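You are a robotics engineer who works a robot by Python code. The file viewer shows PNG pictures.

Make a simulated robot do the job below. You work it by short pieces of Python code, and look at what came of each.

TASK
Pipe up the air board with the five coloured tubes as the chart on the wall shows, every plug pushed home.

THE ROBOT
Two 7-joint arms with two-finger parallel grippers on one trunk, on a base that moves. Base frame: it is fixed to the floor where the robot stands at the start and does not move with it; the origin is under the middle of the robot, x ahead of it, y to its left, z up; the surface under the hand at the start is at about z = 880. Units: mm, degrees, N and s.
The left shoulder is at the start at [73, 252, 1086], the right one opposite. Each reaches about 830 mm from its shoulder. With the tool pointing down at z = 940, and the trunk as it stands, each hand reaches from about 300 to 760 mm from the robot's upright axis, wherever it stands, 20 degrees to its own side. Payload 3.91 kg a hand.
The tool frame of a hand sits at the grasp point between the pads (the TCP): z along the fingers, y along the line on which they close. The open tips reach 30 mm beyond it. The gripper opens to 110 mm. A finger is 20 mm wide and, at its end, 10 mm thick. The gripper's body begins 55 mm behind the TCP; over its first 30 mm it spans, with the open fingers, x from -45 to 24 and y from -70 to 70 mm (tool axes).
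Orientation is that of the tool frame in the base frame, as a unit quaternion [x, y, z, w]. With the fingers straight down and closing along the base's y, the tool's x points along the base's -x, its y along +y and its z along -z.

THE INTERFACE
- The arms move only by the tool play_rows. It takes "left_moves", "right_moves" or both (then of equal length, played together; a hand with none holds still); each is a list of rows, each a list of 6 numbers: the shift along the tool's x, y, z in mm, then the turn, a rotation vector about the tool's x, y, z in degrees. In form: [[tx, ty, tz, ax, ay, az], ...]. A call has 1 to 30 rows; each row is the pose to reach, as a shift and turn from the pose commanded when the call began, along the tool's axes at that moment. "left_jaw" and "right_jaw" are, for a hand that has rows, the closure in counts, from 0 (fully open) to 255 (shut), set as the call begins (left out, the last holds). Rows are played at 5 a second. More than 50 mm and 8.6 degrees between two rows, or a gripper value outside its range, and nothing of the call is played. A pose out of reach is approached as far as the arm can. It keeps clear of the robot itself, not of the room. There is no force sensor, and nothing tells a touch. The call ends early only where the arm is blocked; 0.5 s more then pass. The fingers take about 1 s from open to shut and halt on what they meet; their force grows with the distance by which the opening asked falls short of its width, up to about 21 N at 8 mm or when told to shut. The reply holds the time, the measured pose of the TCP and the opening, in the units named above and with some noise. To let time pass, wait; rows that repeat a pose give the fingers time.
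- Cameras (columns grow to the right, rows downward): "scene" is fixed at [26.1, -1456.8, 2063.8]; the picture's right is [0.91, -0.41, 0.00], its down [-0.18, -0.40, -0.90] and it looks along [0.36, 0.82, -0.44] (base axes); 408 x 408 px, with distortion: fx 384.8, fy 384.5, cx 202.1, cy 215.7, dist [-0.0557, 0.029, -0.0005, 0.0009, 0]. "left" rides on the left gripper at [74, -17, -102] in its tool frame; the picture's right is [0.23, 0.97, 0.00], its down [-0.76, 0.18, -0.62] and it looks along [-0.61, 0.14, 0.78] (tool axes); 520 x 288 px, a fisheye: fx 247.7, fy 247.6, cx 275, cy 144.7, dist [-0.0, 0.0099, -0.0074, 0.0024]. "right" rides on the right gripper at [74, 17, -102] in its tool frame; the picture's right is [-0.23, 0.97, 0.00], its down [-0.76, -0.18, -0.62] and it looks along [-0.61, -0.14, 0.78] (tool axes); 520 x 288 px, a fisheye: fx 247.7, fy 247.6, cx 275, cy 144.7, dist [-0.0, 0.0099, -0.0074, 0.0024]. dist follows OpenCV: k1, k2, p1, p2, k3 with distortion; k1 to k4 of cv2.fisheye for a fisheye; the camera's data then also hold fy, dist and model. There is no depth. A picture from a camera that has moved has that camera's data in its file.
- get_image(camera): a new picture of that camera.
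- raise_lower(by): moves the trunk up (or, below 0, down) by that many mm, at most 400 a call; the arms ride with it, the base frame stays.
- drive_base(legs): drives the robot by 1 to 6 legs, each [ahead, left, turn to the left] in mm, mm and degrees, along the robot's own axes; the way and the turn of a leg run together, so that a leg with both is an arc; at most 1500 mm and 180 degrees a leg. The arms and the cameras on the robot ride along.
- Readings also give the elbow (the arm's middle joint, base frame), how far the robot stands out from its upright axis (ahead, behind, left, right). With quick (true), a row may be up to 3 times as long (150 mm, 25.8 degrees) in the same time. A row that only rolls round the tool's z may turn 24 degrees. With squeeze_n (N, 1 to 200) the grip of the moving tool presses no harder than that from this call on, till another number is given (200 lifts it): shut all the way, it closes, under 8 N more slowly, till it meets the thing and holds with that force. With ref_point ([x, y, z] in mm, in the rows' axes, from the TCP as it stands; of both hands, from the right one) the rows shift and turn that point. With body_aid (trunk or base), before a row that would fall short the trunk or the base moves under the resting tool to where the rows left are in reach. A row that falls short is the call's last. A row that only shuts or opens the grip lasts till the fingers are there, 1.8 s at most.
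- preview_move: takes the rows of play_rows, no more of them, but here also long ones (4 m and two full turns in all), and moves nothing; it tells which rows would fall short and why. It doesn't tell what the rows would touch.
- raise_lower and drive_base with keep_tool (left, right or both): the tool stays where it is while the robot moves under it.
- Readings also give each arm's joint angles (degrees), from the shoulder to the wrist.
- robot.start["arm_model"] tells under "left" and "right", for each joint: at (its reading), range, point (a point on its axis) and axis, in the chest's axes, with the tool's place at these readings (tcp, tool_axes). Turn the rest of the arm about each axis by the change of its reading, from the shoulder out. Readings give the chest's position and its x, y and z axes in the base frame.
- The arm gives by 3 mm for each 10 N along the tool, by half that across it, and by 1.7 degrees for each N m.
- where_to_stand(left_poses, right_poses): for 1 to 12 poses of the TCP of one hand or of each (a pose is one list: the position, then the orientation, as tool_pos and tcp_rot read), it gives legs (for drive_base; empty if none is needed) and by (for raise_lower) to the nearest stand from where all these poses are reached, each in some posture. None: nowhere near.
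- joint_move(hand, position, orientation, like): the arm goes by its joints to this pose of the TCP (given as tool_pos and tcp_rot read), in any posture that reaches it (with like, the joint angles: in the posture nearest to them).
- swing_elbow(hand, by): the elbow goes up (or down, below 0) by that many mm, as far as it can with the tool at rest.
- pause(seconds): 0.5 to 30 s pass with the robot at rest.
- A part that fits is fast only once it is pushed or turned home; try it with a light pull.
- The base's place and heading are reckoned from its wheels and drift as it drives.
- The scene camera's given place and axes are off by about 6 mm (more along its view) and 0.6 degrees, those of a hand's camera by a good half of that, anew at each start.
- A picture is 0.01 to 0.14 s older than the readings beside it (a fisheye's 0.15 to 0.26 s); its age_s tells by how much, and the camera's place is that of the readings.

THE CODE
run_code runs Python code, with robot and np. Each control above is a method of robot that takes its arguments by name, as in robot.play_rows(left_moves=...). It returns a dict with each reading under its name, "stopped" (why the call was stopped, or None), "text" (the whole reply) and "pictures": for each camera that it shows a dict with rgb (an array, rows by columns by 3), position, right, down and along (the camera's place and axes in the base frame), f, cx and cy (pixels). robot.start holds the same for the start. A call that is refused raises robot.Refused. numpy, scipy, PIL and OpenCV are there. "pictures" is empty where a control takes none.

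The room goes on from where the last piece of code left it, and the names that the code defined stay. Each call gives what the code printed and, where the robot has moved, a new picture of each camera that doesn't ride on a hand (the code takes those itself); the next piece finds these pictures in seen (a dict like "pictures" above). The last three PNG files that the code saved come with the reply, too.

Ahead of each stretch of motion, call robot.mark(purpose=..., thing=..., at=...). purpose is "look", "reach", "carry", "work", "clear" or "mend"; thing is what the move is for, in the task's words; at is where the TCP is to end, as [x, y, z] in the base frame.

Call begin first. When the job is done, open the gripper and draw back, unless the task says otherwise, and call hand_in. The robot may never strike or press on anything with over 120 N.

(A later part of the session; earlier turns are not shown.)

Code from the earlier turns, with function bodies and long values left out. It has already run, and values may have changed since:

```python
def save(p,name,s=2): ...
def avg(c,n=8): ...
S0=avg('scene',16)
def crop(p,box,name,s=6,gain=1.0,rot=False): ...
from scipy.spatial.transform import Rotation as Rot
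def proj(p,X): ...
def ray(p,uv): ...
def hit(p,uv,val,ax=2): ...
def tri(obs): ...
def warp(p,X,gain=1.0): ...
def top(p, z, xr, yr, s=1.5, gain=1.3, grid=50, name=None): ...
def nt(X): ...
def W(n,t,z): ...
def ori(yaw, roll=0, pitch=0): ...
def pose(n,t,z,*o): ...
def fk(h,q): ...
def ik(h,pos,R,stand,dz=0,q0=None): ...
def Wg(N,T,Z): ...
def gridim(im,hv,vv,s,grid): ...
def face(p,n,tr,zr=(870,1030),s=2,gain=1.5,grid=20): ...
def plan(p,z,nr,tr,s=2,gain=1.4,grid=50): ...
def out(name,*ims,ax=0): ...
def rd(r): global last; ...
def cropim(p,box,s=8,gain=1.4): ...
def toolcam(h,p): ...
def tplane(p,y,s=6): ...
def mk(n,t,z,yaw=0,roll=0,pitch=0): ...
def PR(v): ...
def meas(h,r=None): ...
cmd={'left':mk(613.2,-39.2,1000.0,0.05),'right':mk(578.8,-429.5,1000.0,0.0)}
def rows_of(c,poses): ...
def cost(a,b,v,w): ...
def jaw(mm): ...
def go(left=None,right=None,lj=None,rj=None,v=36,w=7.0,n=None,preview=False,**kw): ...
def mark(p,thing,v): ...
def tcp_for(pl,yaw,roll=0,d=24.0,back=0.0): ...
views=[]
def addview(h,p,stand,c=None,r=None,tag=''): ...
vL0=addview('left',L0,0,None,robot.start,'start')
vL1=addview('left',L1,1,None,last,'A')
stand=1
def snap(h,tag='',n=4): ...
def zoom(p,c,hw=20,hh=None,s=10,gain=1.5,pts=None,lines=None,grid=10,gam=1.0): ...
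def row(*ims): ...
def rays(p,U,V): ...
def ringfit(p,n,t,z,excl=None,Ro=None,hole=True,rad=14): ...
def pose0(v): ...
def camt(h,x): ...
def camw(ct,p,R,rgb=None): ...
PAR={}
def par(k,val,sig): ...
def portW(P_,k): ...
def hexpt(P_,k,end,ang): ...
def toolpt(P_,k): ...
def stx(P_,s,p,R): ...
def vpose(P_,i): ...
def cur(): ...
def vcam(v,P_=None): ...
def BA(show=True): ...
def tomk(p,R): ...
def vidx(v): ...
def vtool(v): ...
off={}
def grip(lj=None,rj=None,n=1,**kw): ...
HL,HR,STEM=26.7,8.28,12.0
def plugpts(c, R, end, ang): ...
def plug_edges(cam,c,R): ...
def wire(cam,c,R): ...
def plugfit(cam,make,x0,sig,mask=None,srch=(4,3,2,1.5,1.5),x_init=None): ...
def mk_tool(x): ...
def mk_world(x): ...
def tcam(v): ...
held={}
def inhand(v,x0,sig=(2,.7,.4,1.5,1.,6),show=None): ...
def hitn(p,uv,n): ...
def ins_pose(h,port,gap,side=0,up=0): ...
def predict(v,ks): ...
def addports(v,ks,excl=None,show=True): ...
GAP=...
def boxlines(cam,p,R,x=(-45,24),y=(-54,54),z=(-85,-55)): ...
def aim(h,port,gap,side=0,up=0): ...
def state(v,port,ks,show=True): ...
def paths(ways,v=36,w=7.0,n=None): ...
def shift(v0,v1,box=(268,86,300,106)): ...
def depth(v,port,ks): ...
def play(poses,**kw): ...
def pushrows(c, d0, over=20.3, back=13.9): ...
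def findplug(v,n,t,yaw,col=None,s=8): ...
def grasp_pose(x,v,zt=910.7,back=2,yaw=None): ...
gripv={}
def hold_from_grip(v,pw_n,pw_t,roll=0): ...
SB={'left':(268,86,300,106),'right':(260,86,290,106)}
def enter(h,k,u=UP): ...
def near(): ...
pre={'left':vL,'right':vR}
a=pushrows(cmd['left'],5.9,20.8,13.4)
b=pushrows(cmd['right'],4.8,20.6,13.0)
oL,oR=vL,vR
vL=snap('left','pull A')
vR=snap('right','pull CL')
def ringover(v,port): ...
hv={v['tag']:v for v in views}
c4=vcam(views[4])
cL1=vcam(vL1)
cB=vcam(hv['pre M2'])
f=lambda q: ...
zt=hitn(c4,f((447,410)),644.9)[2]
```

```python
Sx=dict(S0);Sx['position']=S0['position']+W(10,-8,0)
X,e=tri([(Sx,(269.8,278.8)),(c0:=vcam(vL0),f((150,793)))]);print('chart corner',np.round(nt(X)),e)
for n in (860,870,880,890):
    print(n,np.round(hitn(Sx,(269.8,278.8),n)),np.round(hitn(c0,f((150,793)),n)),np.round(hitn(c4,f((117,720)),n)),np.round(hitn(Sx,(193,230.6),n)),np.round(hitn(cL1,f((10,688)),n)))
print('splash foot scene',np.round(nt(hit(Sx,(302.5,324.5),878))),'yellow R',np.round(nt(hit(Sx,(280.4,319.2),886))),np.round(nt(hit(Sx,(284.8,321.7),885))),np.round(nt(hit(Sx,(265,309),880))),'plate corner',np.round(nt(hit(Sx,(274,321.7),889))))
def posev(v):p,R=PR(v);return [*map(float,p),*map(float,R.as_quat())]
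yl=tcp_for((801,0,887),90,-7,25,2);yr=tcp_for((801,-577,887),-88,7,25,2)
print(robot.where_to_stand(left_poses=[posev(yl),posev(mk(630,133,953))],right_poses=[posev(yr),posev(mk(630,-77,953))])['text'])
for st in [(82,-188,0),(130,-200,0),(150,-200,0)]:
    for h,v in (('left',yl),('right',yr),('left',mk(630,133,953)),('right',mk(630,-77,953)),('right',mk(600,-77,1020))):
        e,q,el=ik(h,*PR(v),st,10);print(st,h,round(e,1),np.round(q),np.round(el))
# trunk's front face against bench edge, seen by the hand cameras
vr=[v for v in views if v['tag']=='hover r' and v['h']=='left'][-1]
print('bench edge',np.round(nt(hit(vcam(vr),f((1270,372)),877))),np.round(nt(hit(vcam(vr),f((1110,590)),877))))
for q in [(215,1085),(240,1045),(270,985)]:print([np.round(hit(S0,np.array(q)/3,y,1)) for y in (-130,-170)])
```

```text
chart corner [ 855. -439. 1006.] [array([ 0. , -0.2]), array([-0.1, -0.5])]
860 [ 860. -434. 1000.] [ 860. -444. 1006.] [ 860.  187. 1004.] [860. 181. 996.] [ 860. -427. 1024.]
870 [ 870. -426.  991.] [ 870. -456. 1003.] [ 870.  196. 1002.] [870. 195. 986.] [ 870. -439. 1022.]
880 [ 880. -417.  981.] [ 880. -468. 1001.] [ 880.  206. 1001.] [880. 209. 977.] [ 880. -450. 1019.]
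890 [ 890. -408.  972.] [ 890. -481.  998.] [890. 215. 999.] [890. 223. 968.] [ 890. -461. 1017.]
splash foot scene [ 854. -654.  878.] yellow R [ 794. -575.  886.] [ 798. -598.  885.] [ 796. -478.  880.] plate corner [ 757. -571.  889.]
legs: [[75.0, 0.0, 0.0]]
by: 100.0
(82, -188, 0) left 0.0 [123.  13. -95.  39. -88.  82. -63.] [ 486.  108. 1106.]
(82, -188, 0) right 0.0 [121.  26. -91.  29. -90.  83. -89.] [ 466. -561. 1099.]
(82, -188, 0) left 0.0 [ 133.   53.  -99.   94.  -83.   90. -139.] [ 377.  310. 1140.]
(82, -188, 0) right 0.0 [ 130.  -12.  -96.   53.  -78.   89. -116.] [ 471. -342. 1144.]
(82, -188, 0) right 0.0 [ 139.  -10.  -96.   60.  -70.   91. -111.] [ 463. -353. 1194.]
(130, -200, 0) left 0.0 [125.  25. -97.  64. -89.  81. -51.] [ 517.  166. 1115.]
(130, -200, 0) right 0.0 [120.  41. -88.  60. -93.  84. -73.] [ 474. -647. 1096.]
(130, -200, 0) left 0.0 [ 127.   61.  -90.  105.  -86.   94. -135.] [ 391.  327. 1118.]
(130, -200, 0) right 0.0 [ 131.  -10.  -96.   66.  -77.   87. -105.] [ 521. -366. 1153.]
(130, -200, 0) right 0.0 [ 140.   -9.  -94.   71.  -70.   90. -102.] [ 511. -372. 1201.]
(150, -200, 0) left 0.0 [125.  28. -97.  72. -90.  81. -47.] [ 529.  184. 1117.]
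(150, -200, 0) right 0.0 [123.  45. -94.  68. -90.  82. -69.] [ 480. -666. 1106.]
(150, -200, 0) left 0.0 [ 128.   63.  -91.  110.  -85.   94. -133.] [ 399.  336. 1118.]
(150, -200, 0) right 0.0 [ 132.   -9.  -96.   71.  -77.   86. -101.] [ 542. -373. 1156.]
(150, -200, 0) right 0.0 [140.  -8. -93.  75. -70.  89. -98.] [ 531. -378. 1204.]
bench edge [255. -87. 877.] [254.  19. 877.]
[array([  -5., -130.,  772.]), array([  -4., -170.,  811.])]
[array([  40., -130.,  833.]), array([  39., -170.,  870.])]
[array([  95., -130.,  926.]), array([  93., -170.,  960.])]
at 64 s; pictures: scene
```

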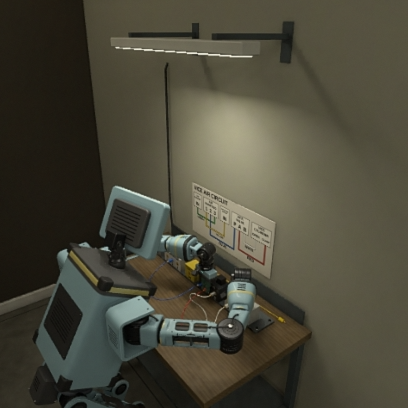

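```python
hl=mk(722,-2,1045,90,-8);hr=mk(722,-577,1045,-88,8)
wl=[mk(618,-237,995,0),mk(635,-150,1048,35,-2),hl];wr=[mk(618,-484,995,0),mk(635,-535,1048,-35,2),hr]
go(wl,wr,preview=True)
mark('clear','red tube',wl[0]);grip(32,32)
mark('reach','yellow tube',hl+[50,0,0,0,0,0]);DW=0;go(wl,wr,v=40);DW=1
def drive(legs,**kw):
    global stand
    b0=np.array(last['robot x, y, heading']);r=robot.drive_base(legs=legs,**kw);rd(r);b1=np.array(r['robot x, y, heading'])
    Rz=Rot.from_euler('z',b1[2]-b0[2],degrees=True)
    for h in cmd:
        p,R=PR(cmd[h]);cmd[h]=tomk(np.r_[b1[:2],0]+Rz.apply(p-np.r_[b0[:2],0]),Rz*R);print(h,'meas-cmd',np.round(meas(h)-cmd[h],1))
    prev=cur()['st%d'%stand].copy();stand+=1;par('st%d'%stand,prev,[6,6,.6])
    if r['stopped']:print(r['text'])
drive([[50,0,0]])
vL=snap('left','high y');vR=snap('right','high y')
save(vL['p'],'a.png',3);save(vR['p'],'b.png',3)
```

```text
20 rows: every row is in reach
l [ 628.5 -235.2  953. ] yrp [-0.8 -0.2  0.1] w 31.7 q [ 122    0  -85   68  -90   95 -113]
r [ 626.6 -481.2  955.1] yrp [ 0.   0.1 -0.2] w 31.8 q [ 118   50  -80   95  -91   99 -135]
t 64.2 stopped None base [121.0, -162.8, 13.6] chest [174.0, -153.1, 1108.6]
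left meas-cmd [ 1.2  1.1 -0.8 -0.2 -0.2 -0.1]
right meas-cmd [-0.2 -0.   0.6  0.2  0.1  0.2]
l [ 7.230e+02 -9.000e-01  1.045e+03] yrp [90.  -8.1  0.1] w 31.7 q [129  26 -84  68 -91  97 -48]
r [ 722.  -578.4 1045. ] yrp [-87.9   8.   -0.1] w 31.8 q [128  44 -80  63 -94  99 -73]
t 68.2 stopped None base [121.1, -162.9, 13.6] chest [173.3, -152.7, 1114.5]
left meas-cmd [ 1.   1.1  0.   0.  -0.1 -0.1]
right meas-cmd [ 0.  -1.4  0.   0.1  0.   0.1]
l [ 769.9   -1.5 1045.6] yrp [90.  -8.1 -0.1] w 31.7 q [129  26 -84  68 -91  97 -48]
r [ 770.3 -576.5 1045.8] yrp [-87.9   8.   -0.1] w 31.8 q [128  44 -80  63 -94  99 -73]
t 69.7 stopped None base [169.8, -152.9, 13.5] chest [219.4, -141.5, 1114.6]
left meas-cmd [-2.1  3.2  0.6  0.1 -0.1  0.1]
right meas-cmd [-0.7  3.2  0.8  0.2  0.   0.1]
at 70 s; pictures: scene, a.png, b.png
```

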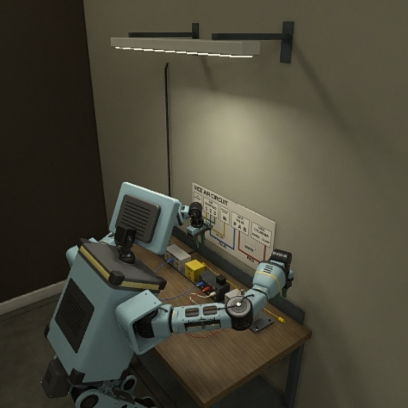

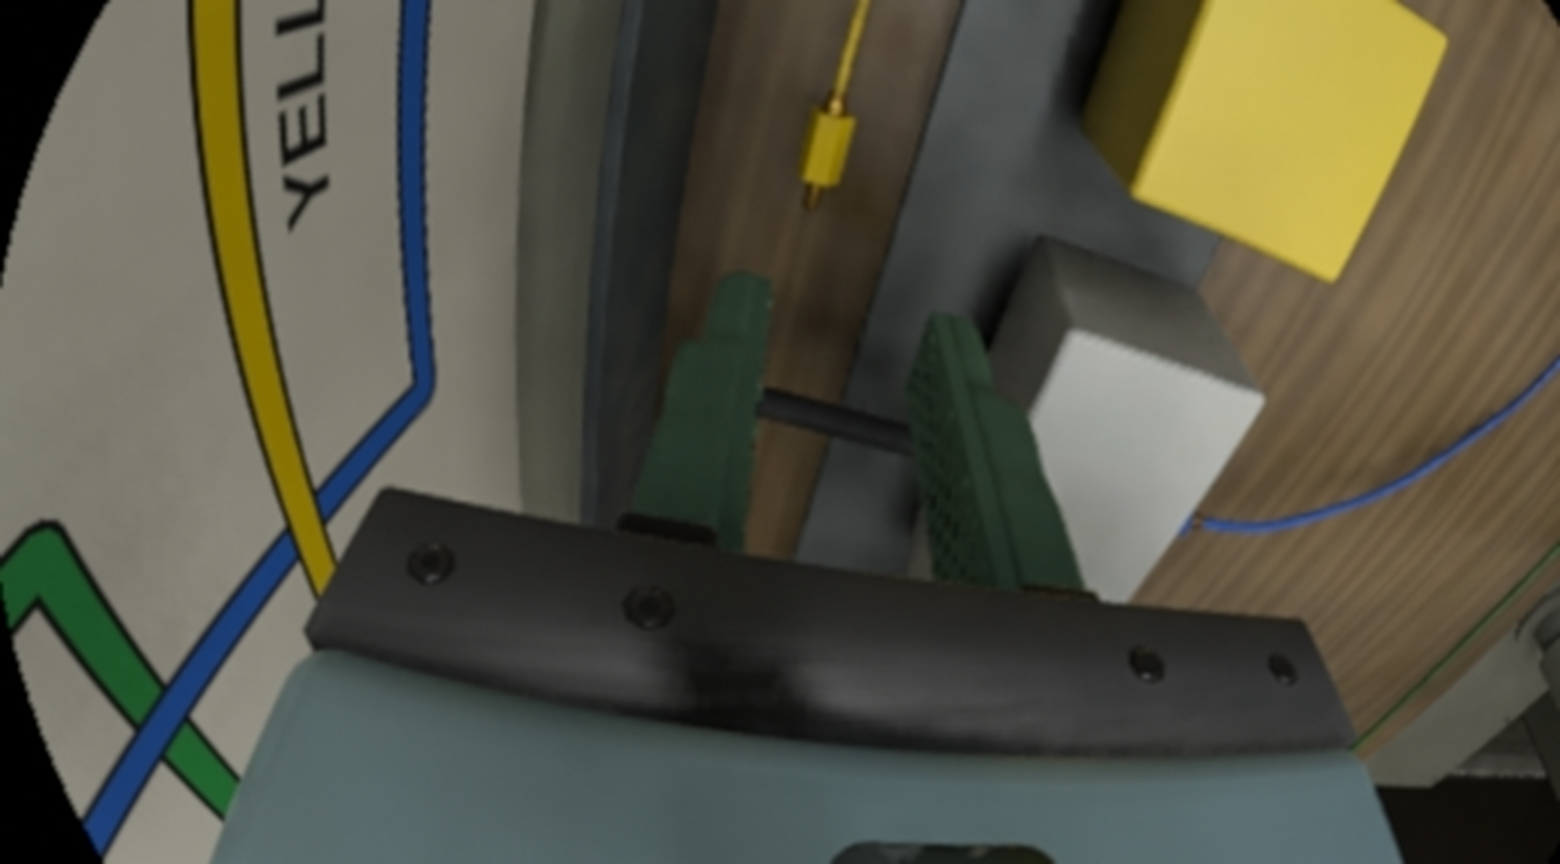

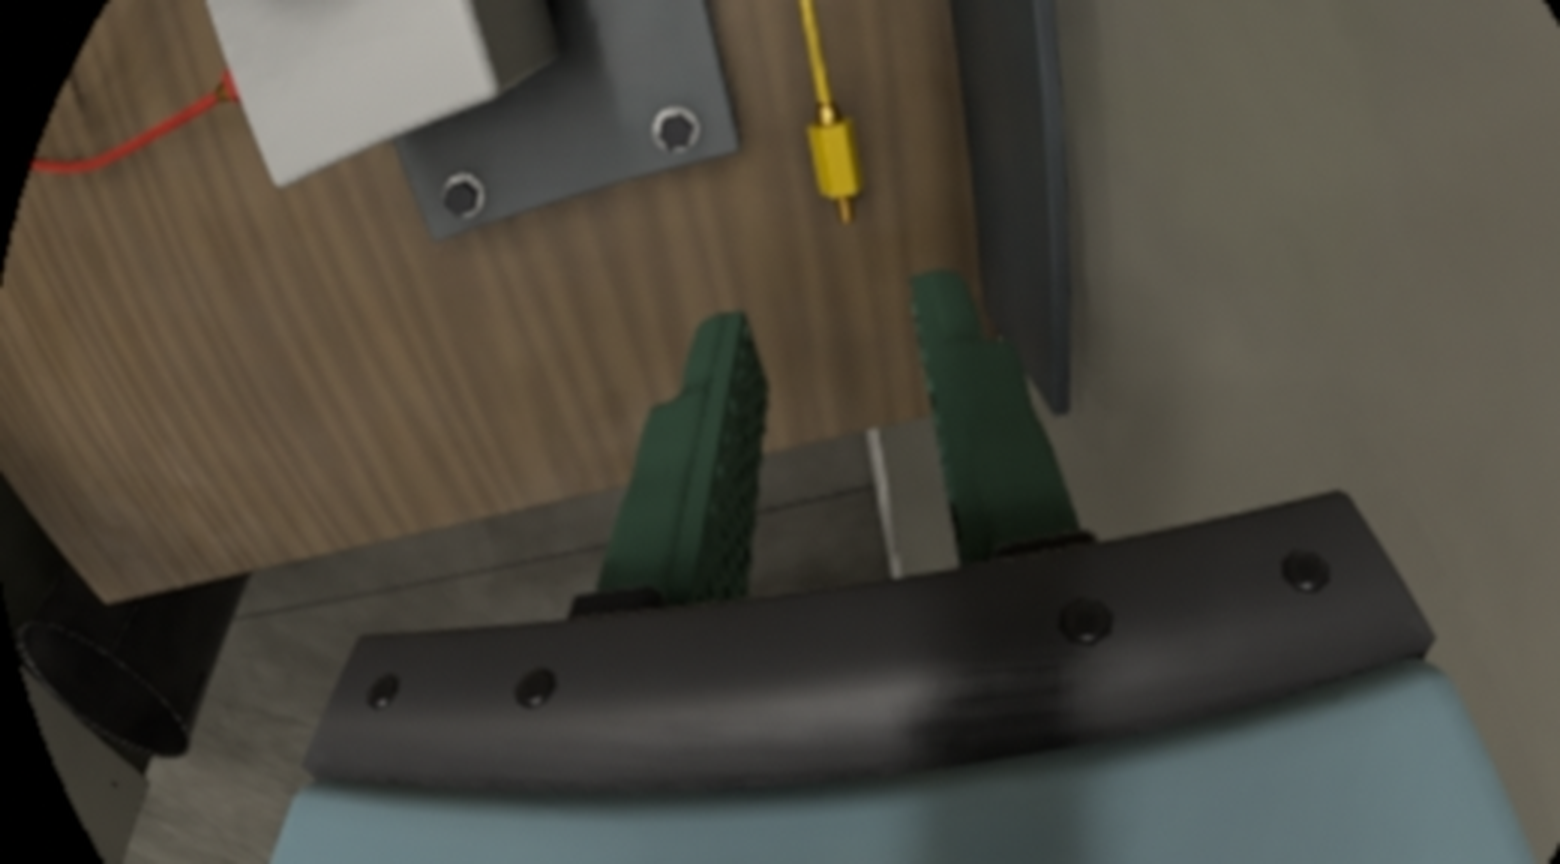

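```python
for v in (vL,vR):
    t_=tomk(*pose0(v));cmd[v['h']][:3]=t_[:3];cmd[v['h']][3]=t_[3];v['cmd']=cmd[v['h']].copy()
yL,im1=findplug(vL,801,0,90,'yellow',5);yR,im2=findplug(vR,801,-577,-88,'yellow',5)
out('a.png',row(im1,im2))
cl,cr=vcam(vL),vcam(vR)
print('splash foot',[np.round(nt(hit(cl,f(q),877)),1) for q in [(716,10),(690,170),(668,320)]],[np.round(nt(hit(cr,f(q),877)),1) for q in [(950,10),(968,150),(980,300)]])
for z in (955,960,965):print('splash top front/back',z,[np.round(nt(hit(cl,f(q),z))[0],1) for q in [(612,170),(597,170)]],[np.round(nt(hit(cr,f(q),z))[0],1) for q in [(1047,170),(1066,170)]])
print('blocks',[np.round(nt(hit(cl,f(q),968.4)),1) for q in [(1132,193),(1335,282),(1072,329),(1265,400)]],[np.round(nt(hit(cr,f(q),968.4)),1) for q in [(280,187),(497,94)]])
print('chart lower edge',[np.round(hitn(cl,f((518,300)),n)) for n in (850,855,860,865)])
print('plate',np.round(nt(hit(cl,f((915,170)),889))),np.round(nt(hit(cr,f((738,150)),889))))
```

```text
plug [796.3   -3.31  89.85] 55 0.31
 refined [796.31  -3.31  89.55] 55 0.31
plug [ 793.46 -577.91  -90.17] 47 0.25
 refined [ 793.47 -577.93  -89.88] 47 0.26
splash foot [array([847.6, -42.7, 877. ]), array([846.8,  22.1, 877. ]), array([847.1,  92.6, 877. ])] [array([ 844.8, -533.5,  877. ]), array([ 844.7, -588.4,  877. ]), array([ 843.3, -654.7,  877. ])]
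splash top front/back 955 [np.float64(850.2), np.float64(855.0)] [np.float64(845.2), np.float64(851.2)]
splash top front/back 960 [np.float64(848.4), np.float64(853.0)] [np.float64(843.2), np.float64(849.0)]
splash top front/back 965 [np.float64(846.5), np.float64(851.0)] [np.float64(841.2), np.float64(846.8)]
blocks [array([712.3, -38.7, 968.4]), array([643.7, -38.2, 968.4]), array([712.5,   3.5, 968.4]), array([644.2,   4.7, 968.4])] [array([ 643.9, -516.3,  968.4]), array([ 710.9, -516.4,  968.4])]
chart lower edge [array([ 850.,   13., 1012.]), array([ 855.,   19., 1003.]), array([860.,  25., 993.]), array([865.,  31., 984.])]
plate [763.  -4. 889.] [ 760. -567.  889.]
at 70 s; pictures: a.png
```

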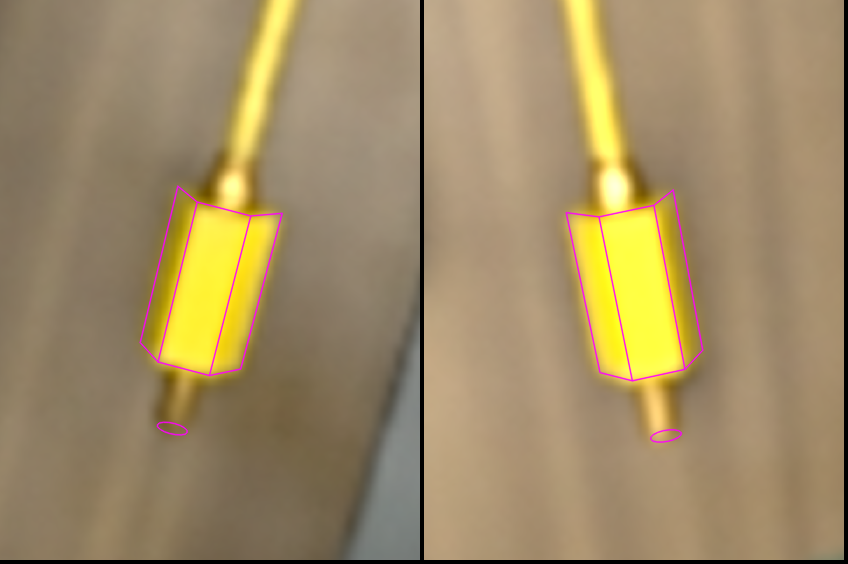

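```python
gl=tcp_for((yL[0],yL[1],887),89.8,-6,25.5,2.0);gr=tcp_for((yR[0],yR[1],887),-90,6,25.5,2.0)
gl[2]=912.4-.3;gr[2]=912.4-.3;print(gl,gr)
wl=[gl+[-6,0,45,0,-.7,0],gl];wr=[gr+[-6,0,45,0,.7,0],gr]
go(wl,wr,preview=True)
mark('reach','yellow tube',gl);go(wl,wr,lj=26,rj=26,v=22)
vL=snap('left','down y');vR=snap('right','down y')
ims=[]
for v,x in ((vL,yL),(vR,yR)):
    y,im=findplug(v,x[0],x[1],x[3]);ims.append(zoom(v['p'],(280,120),50,50,8,gain=1.6,lines=wire(vcam(v),*mk_world(y)),grid=0))
    p,R=vpose(cur(),vidx(v));print('in tool',np.round(R.inv().apply(W(*y[:3])-p),2),np.round(vtool(v)-v['cmd'],2))
out('a.png',row(*ims))
```

```text
[793.63521921  -5.30296919 912.1         89.8         -6.
   0.        ] [ 790.80821025 -575.93127443  912.1         -90.            6.
    0.        ]
8 rows: every row is in reach
l [794.2  -5.2 912.2] yrp [89.9 -6.1 -0.1] w 25.6 q [118  23 -87  62 -96  86 -51]
r [ 791.8 -578.2  911.4] yrp [-89.9   6.2  -0.1] w 25.3 q [115  41 -82  58 -97  87 -73]
t 71.9 stopped None base [170.1, -152.8, 13.5] chest [219.9, -141.3, 1114.6]
left meas-cmd [ 0.6  0.1  0.1  0.1 -0.1  0.1]
right meas-cmd [ 0.9 -2.3 -0.7  0.1  0.2  0.1]
plug [797.1   -3.48  89.91] 47 0.16
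 refined [797.1   -3.48  89.88] 47 0.16
in tool [-2.01 -0.46 27.39] [ 0.13 -0.26  0.17  0.22 -0.03  0.13]
plug [ 794.41 -578.32  -90.46] 51 0.19
 refined [ 794.41 -578.3   -90.48] 51 0.2
in tool [-0.69 -0.   26.97] [ 0.69 -1.63 -0.2   0.07  0.2   0.12]
at 72 s; pictures: scene, a.png
```

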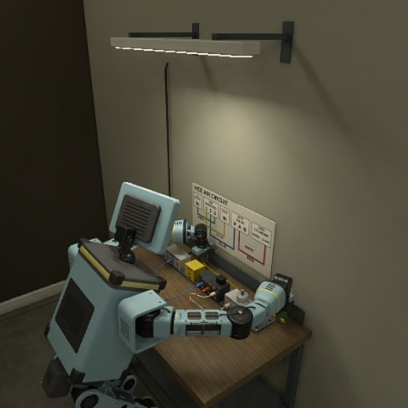

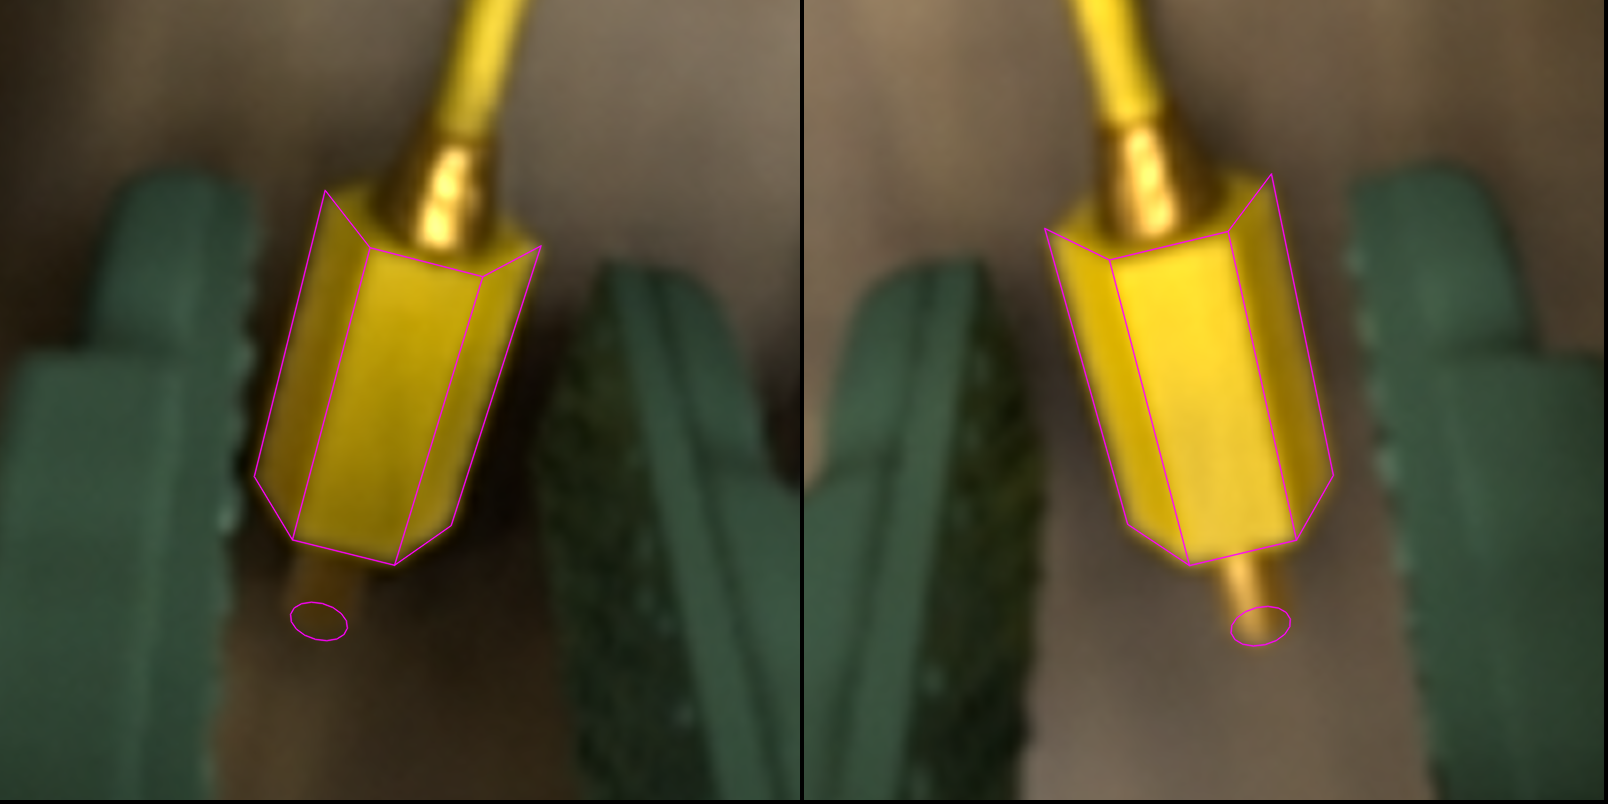

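```python
grip(0,0)
vL=snap('left','grip y');vR=snap('right','grip y')
ims=[]
for v,x,rl in ((vL,(797.1,-3.5),6),(vR,(794.4,-578.3),-6)):
    print(np.round(vtool(v)-v['cmd'],2))
    held[v['h']],im=hold_from_grip(v,x[0],x[1],rl);ims.append(im);gripv[v['h']]=v
out('a.png',row(*ims))
wl=[mk(787,-8,960,90,-6),mk(762,-10,1085,90,-6),mk(690,-10,1112,90,-4),mk(600,-5,1112,86,-1)]
wr=[mk(784,-573,960,-90,6),mk(760,-570,1085,-90,6),mk(690,-569,1112,-90,4),mk(600,-560,1112,-86,1)]
go(wl,wr,preview=True)
```

```text
l [794.1  -5.4 911.7] yrp [89.9 -6.1 -0.1] w 14.6 q [117  23 -87  62 -96  86 -51]
r [ 791.5 -578.   910.9] yrp [-89.9   6.2  -0.1] w 14.9 q [115  41 -82  59 -97  87 -73]
t 72.5 stopped None base [170.1, -152.8, 13.5] chest [219.5, -141.5, 1115.3]
left meas-cmd [ 0.4 -0.1 -0.4  0.1 -0.1  0.1]
right meas-cmd [ 0.7 -2.  -1.2  0.1  0.2  0.1]
[-0.15 -0.52 -0.31  0.2  -0.05  0.14]
prior [-2.25 -0.61 28.56]
left in hand [-3.040e+00  4.000e-01  2.855e+01  2.400e-01  2.000e-02  5.830e+00] 29 0.28
[ 0.32 -1.52 -0.53  0.08  0.18  0.1 ]
prior [-0.8   0.23 28.3 ]
right in hand [-2.43 -0.58 28.3  -0.13  0.03 -5.7 ] 32 0.21
15 rows: every row is in reach
at 73 s; pictures: scene, a.png
```

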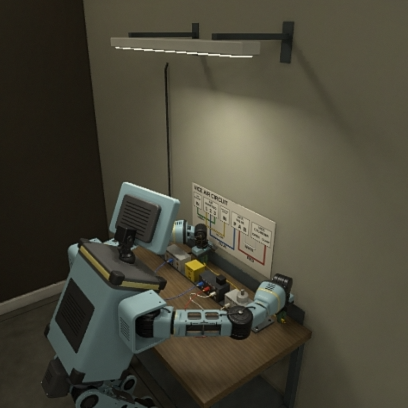

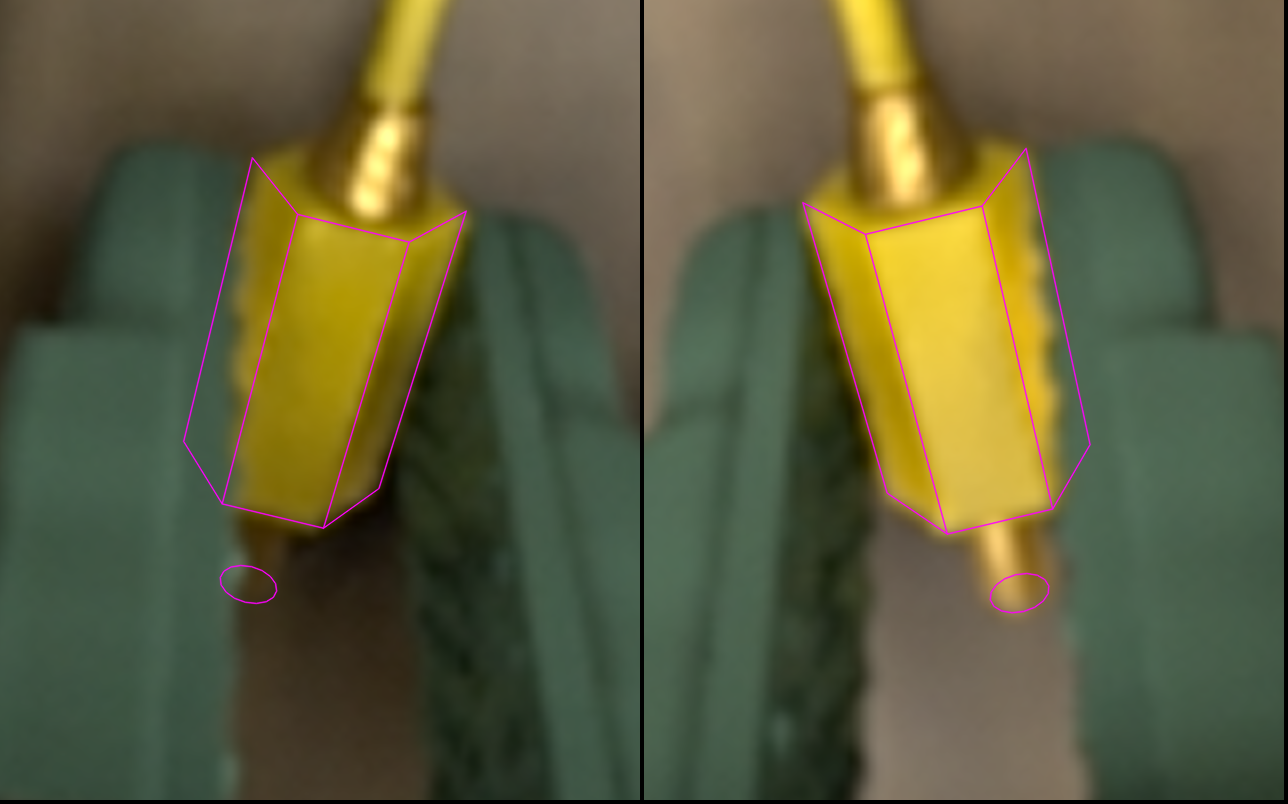

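```python
UP=926.4-cur()['board'][2]
off['left']=np.array([0,0,0,0,0,0.]);off['right']=np.array([0,-1,0,0,0,0.])
pl=aim('left','M1',13,-8,UP);pr=aim('right','YIN',13,6,UP)
wl1=[mk(787,-8,960,90,-6),mk(770,-10,1050,90,-6),mk(742,-10,1105,90,-5)]
wr1=[mk(784,-573,960,-90,6),mk(768,-570,1050,-90,6),mk(740,-570,1105,-90,5)]
wl2=[mk(670,-10,1112,90,-3),mk(595,0,1112,84,0),mk(545,75,1095,42),mk(565,120,1020,8),pl]
wr2=[mk(670,-569,1112,-90,3),mk(595,-553,1112,-84,0),mk(545,-290,1095,-42),mk(565,-90,1020,-8),pr]
go(wl1+wl2,wr1+wr2,preview=True,v=45,w=8)
mark('carry','yellow tube',wl1[-1]);DW=0;go(wl1,wr1,v=30);DW=1
S3=avg('scene',6);vL=snap('left','lift y');vR=snap('right','lift y')
out('a.png',zoom(S3,(225,270),75,60,9,gain=1.5,grid=0));out('b.png',np.concatenate([np.asarray(vL['p']['rgb']),np.asarray(vR['p']['rgb'])],1).astype(np.uint8))
```

```text
28 rows: every row is in reach
l [ 743.    -9.1 1103.2] yrp [90.  -5.   0.1] w 14.5 q [135  25 -84  68 -85 104 -46]
r [ 742.6 -571.1 1103.3] yrp [-90.    4.9  -0.3] w 14.9 q [134  44 -81  65 -90 107 -68]
t 75.2 stopped None base [170.1, -152.8, 13.5] chest [219.3, -141.5, 1117.1]
left meas-cmd [ 1.   0.9 -1.8  0.  -0.  -0.1]
right meas-cmd [ 2.6 -1.1 -1.7  0.  -0.1  0.3]
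at 75 s; pictures: scene, a.png, b.png
```

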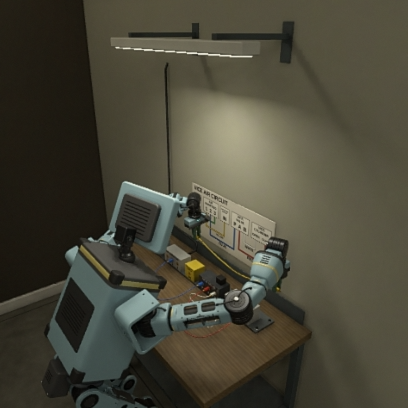

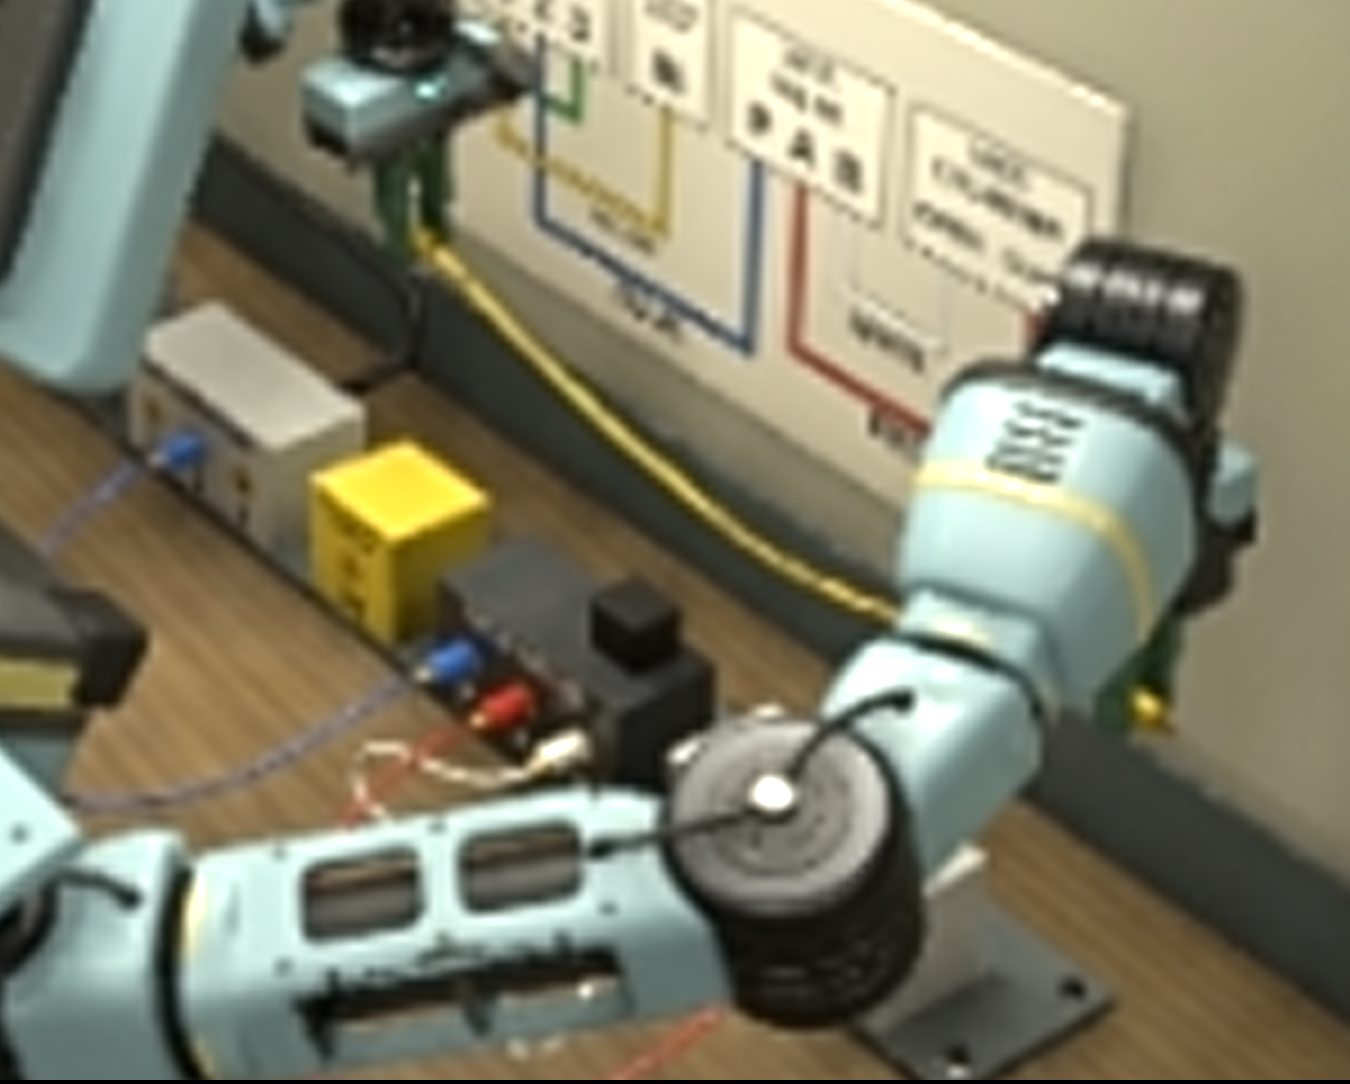

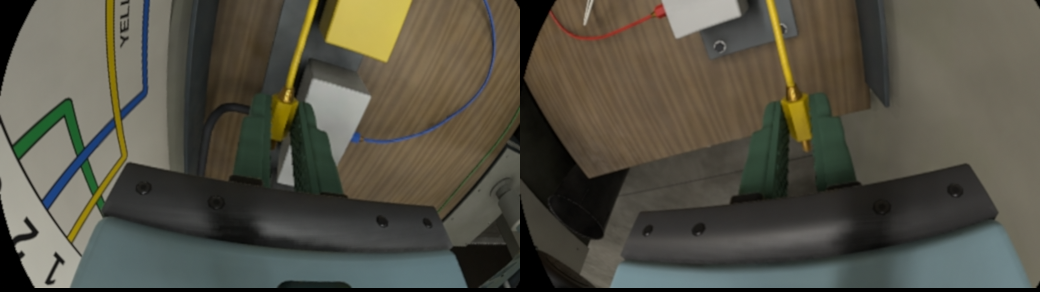

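```python
pts=[hitn(Sx,(150+a/9,210+b/9),745) for a,b in [(420,240),(600,420),(690,500),(770,560),(890,612),(1150,710)]]
print(np.round(pts))
if min(p[2] for p in pts)-(pts[0][2]-1079)>1020:
    go(wl2,wr2,preview=True,v=38,w=6.5)
    mark('carry','yellow tube',pl);go(wl2,wr2,v=38,w=6.5)
    vL=snap('left','pre M1');vR=snap('right','pre YIN')
    save(vL['p'],'a.png',3);save(vR['p'],'b.png',3)
    print(shift(gripv['left'],vL),shift(gripv['right'],vR,SB['right']))
```

```text
[[ 745.  -11. 1079.]
 [ 745. -177. 1039.]
 [ 745. -254. 1026.]
 [ 745. -319. 1023.]
 [ 745. -409. 1040.]
 [ 745. -581. 1081.]]
24 rows: every row is in reach
l [605.5 124.3 953.5] yrp [-0.7  0.1 -0.1] w 14.5 q [ 126   61  -90  111  -86   94 -130]
r [604.7 -71.7 953.6] yrp [0. 0. 0.] w 14.9 q [ 128   -7  -93   73  -81   89 -100]
t 80.1 stopped None base [170.1, -152.8, 13.5] chest [221.9, -140.4, 1109.5]
left meas-cmd [ 1.7 -0.1 -1.4 -0.1  0.1  0.1]
right meas-cmd [ 1.4 -1.8 -1.1  0.2  0.  -0. ]
[-0.39 -0.08] [ 0.37 -0.27]
at 80 s; pictures: scene, a.png, b.png
```

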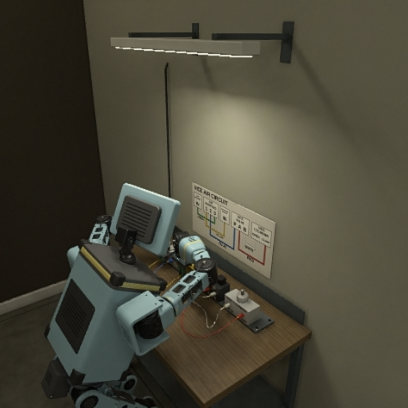

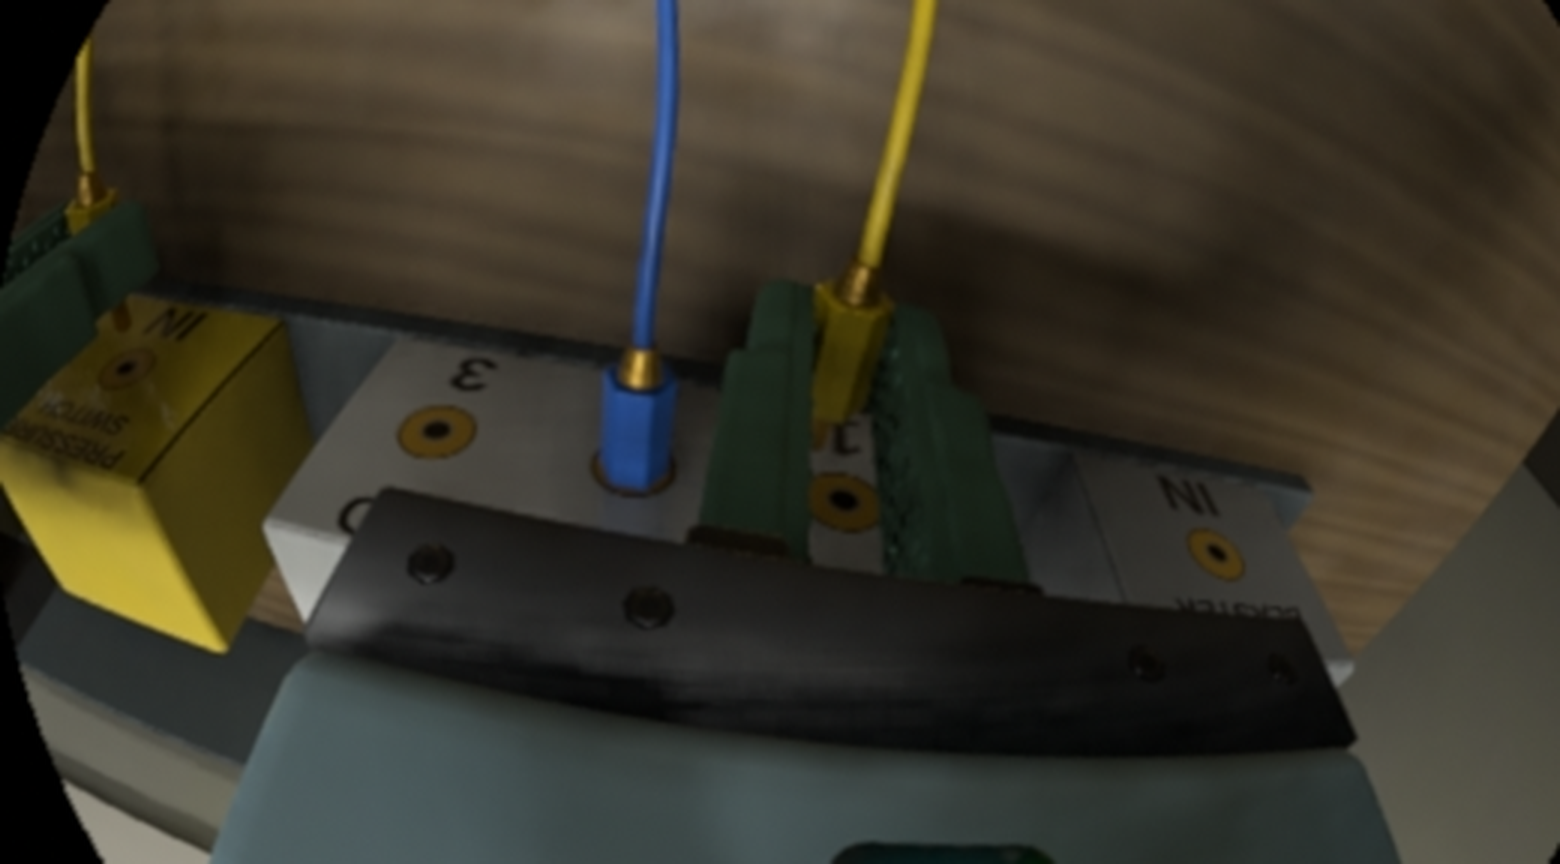

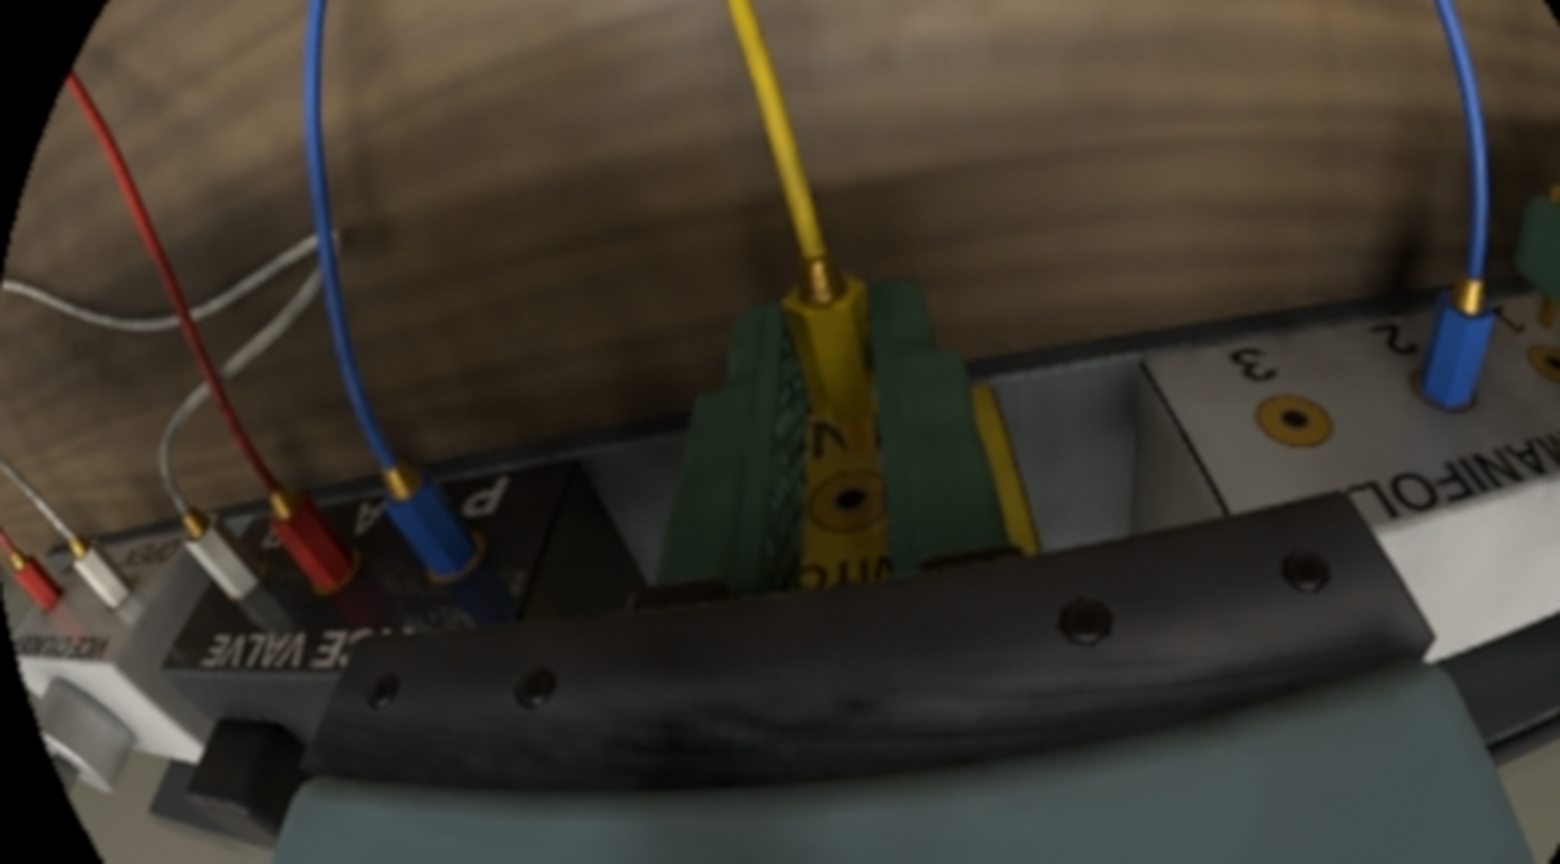

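```python
addports(vL,['YIN','M3','BL']);addports(vL,['M1'],GAP['left']);addports(vR,['M3']);addports(vR,['YIN'],GAP['right'])
BA(False);print(np.round(cur()['board'],2),np.round(cur()['st2'],2))
for v in (vL,vR):
    off[v['h']]=vtool(v)-v['cmd'];print(np.round(off[v['h']],2),np.round(PAR['v%d'%vidx(v)]['x'],2))
    c=vcam(v);print({k:np.round(proj(c,portW(cur(),k))-u,2).tolist() for k,u in v['obs'].items()})
pre={'left':vL,'right':vR}
def aim(h,port,gap,side=0,up=0):
    a=ins_pose(h,port,gap,side,up);a[:4]-=off[h][:4];return a
UP=926.4-cur()['board'][2]
mark('work','yellow tube plugs into manifold 1 and pressure switch IN',aim('left','M1',-15.4,0,UP))
go(enter('left','M1',UP),enter('right','YIN',UP),n=8)
vL=snap('left','enter M1');vR=snap('right','enter YIN')
dL=depth(vL,'M1',['M3','BL']);dR=depth(vR,'YIN',['M3'])
for v in (vL,vR):print('slip',shift(pre[v['h']],v,SB[v['h']]))
near()
```

```text
left YIN [ 41.45 122.27] d [0.26 1.45] [11.21  2.62] 3.4
left M3 [145.09 143.04] d [0.77 1.43] [10.32  3.11] 4.1
left BL [405.2  183.88] d [1.3  0.94] [9.95 2.86] 3.6
left M1 [280.77 166.36] d [1.32 1.38] [10.44  3.25] 2.9
right M3 [431.04 139.34] d [-0.22 -0.85] [10.4   3.08] 3.9
right YIN [283.11 166.01] d [ 0.75 -0.96] [11.11  3.33] 3.0
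[ 6.4485e+02 -3.0000e-01  9.2897e+02] [-0.42 -0.64 -0.08]
[ 1.5  -1.32 -1.96 -0.22  0.09  0.09] [-0.16 -0.27 -0.8   0.01  0.01 -0.02]
{'YIN': [0.04, -0.09], 'M3': [0.01, 0.03], 'BL': [-0.09, -0.03], 'M1': [0.01, -0.04]}
[ 1.21 -1.91 -0.63  0.08 -0.03  0.02] [ 0.15  0.27  0.85  0.01 -0.01  0.01]
{'M3': [0.14, -0.01], 'YIN': [-0.06, 0.1]}
l [621.8 132.8 956.8] yrp [-0.3  0.   0.1] w 14.5 q [ 125   60  -89  107  -86   95 -133]
r [621.1 -76.5 953.9] yrp [-0.2 -0.2  0. ] w 14.9 q [ 128   -7  -93   70  -81   89 -103]
t 82.0 stopped None base [170.1, -152.9, 13.5] chest [221.6, -140.9, 1109.5]
left meas-cmd [ 0.5 -0.9 -0.1  0.   0.  -0.1]
right meas-cmd [-0.1 -1.6 -1.4  0.1 -0.2 -0. ]
left tool-cmd [-0.02 -0.83 -1.52  0.05  0.   -0.1 ] tip-port (depth,left,up) [ 4.41  0.6  -2.2 ] depth if level 2.65
right tool-cmd [-0.09 -1.63 -1.18 -0.06 -0.2   0.  ] tip-port (depth,left,up) [ 4.69  0.12 -3.13] depth if level 2.19
slip [0.01 0.01]
slip [-0.09  0.06]
at 82 s; pictures: scene, a.png
```

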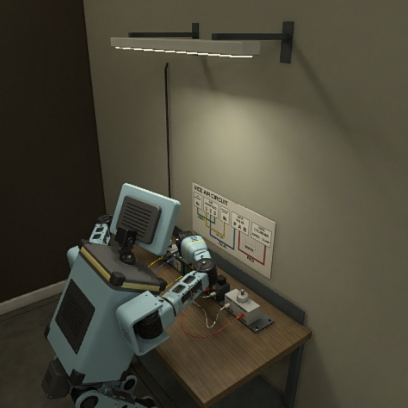

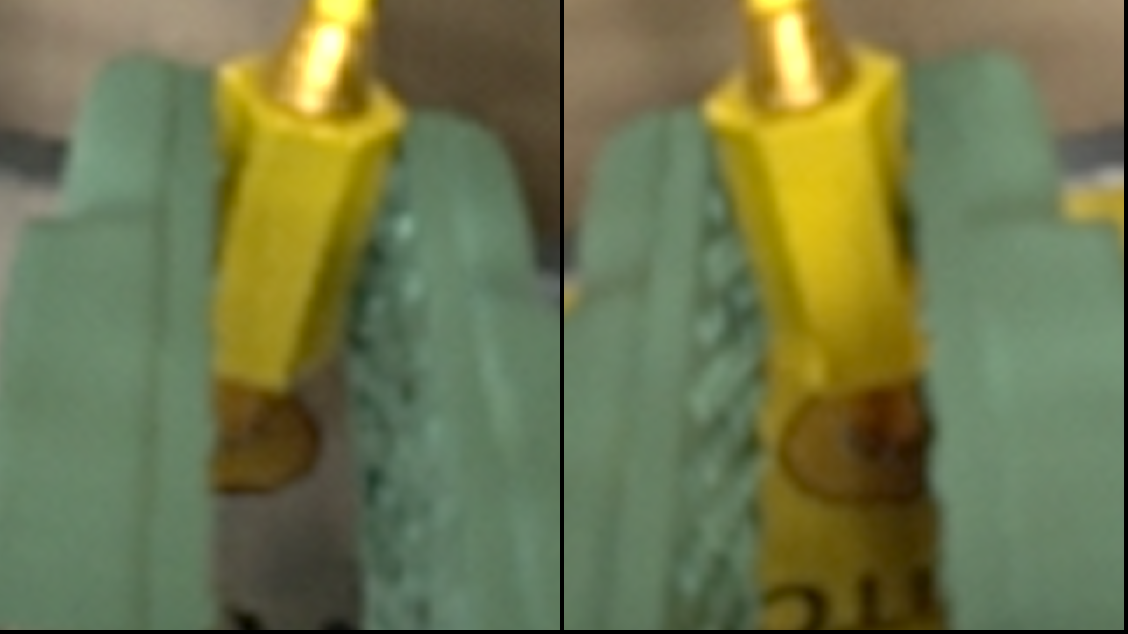

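```python
def stagger(a,b,k=4):
    b=[cmd['right'].copy()]*k+list(b);a=list(a)+[a[-1]]*(len(b)-len(a));return {'left':a,'right':b}
play(stagger(pushrows(cmd['left'],4.9,20.4,12.8),pushrows(cmd['right'],5.0,20.2,12.8)))
vL=snap('left','home M1');vR=snap('right','home YIN')
dL=depth(vL,'M1',['M3','BL']);dR=depth(vR,'YIN',['M3'])
for v in (vL,vR):print('slip',shift(pre[v['h']],v,SB[v['h']]))
near()
```

```text
l [632.1 132.4 955.5] yrp [-0.4 -0.1 -0.5] w 14.5 q [ 125   59  -89  105  -86   94 -134]
r [631.4 -77.6 954. ] yrp [-0.3 -0.2 -0.4] w 14.9 q [ 128   -8  -93   68  -81   90 -104]
t 85.1 stopped None base [170.2, -152.8, 13.5] chest [221.8, -141.9, 1109.7]
left tool-cmd [ 2.41 -0.91 -1.78 -0.15 -0.09  0.43] tip-port (depth,left,up) [15.    0.34 -2.19] depth if level 13.25
right tool-cmd [ 2.03 -1.91 -0.87 -0.17 -0.23  0.35] tip-port (depth,left,up) [14.78 -0.27 -2.65] depth if level 12.66
slip [0.   0.01]
slip [-0.08  0.01]
at 85 s; pictures: scene, a.png
```

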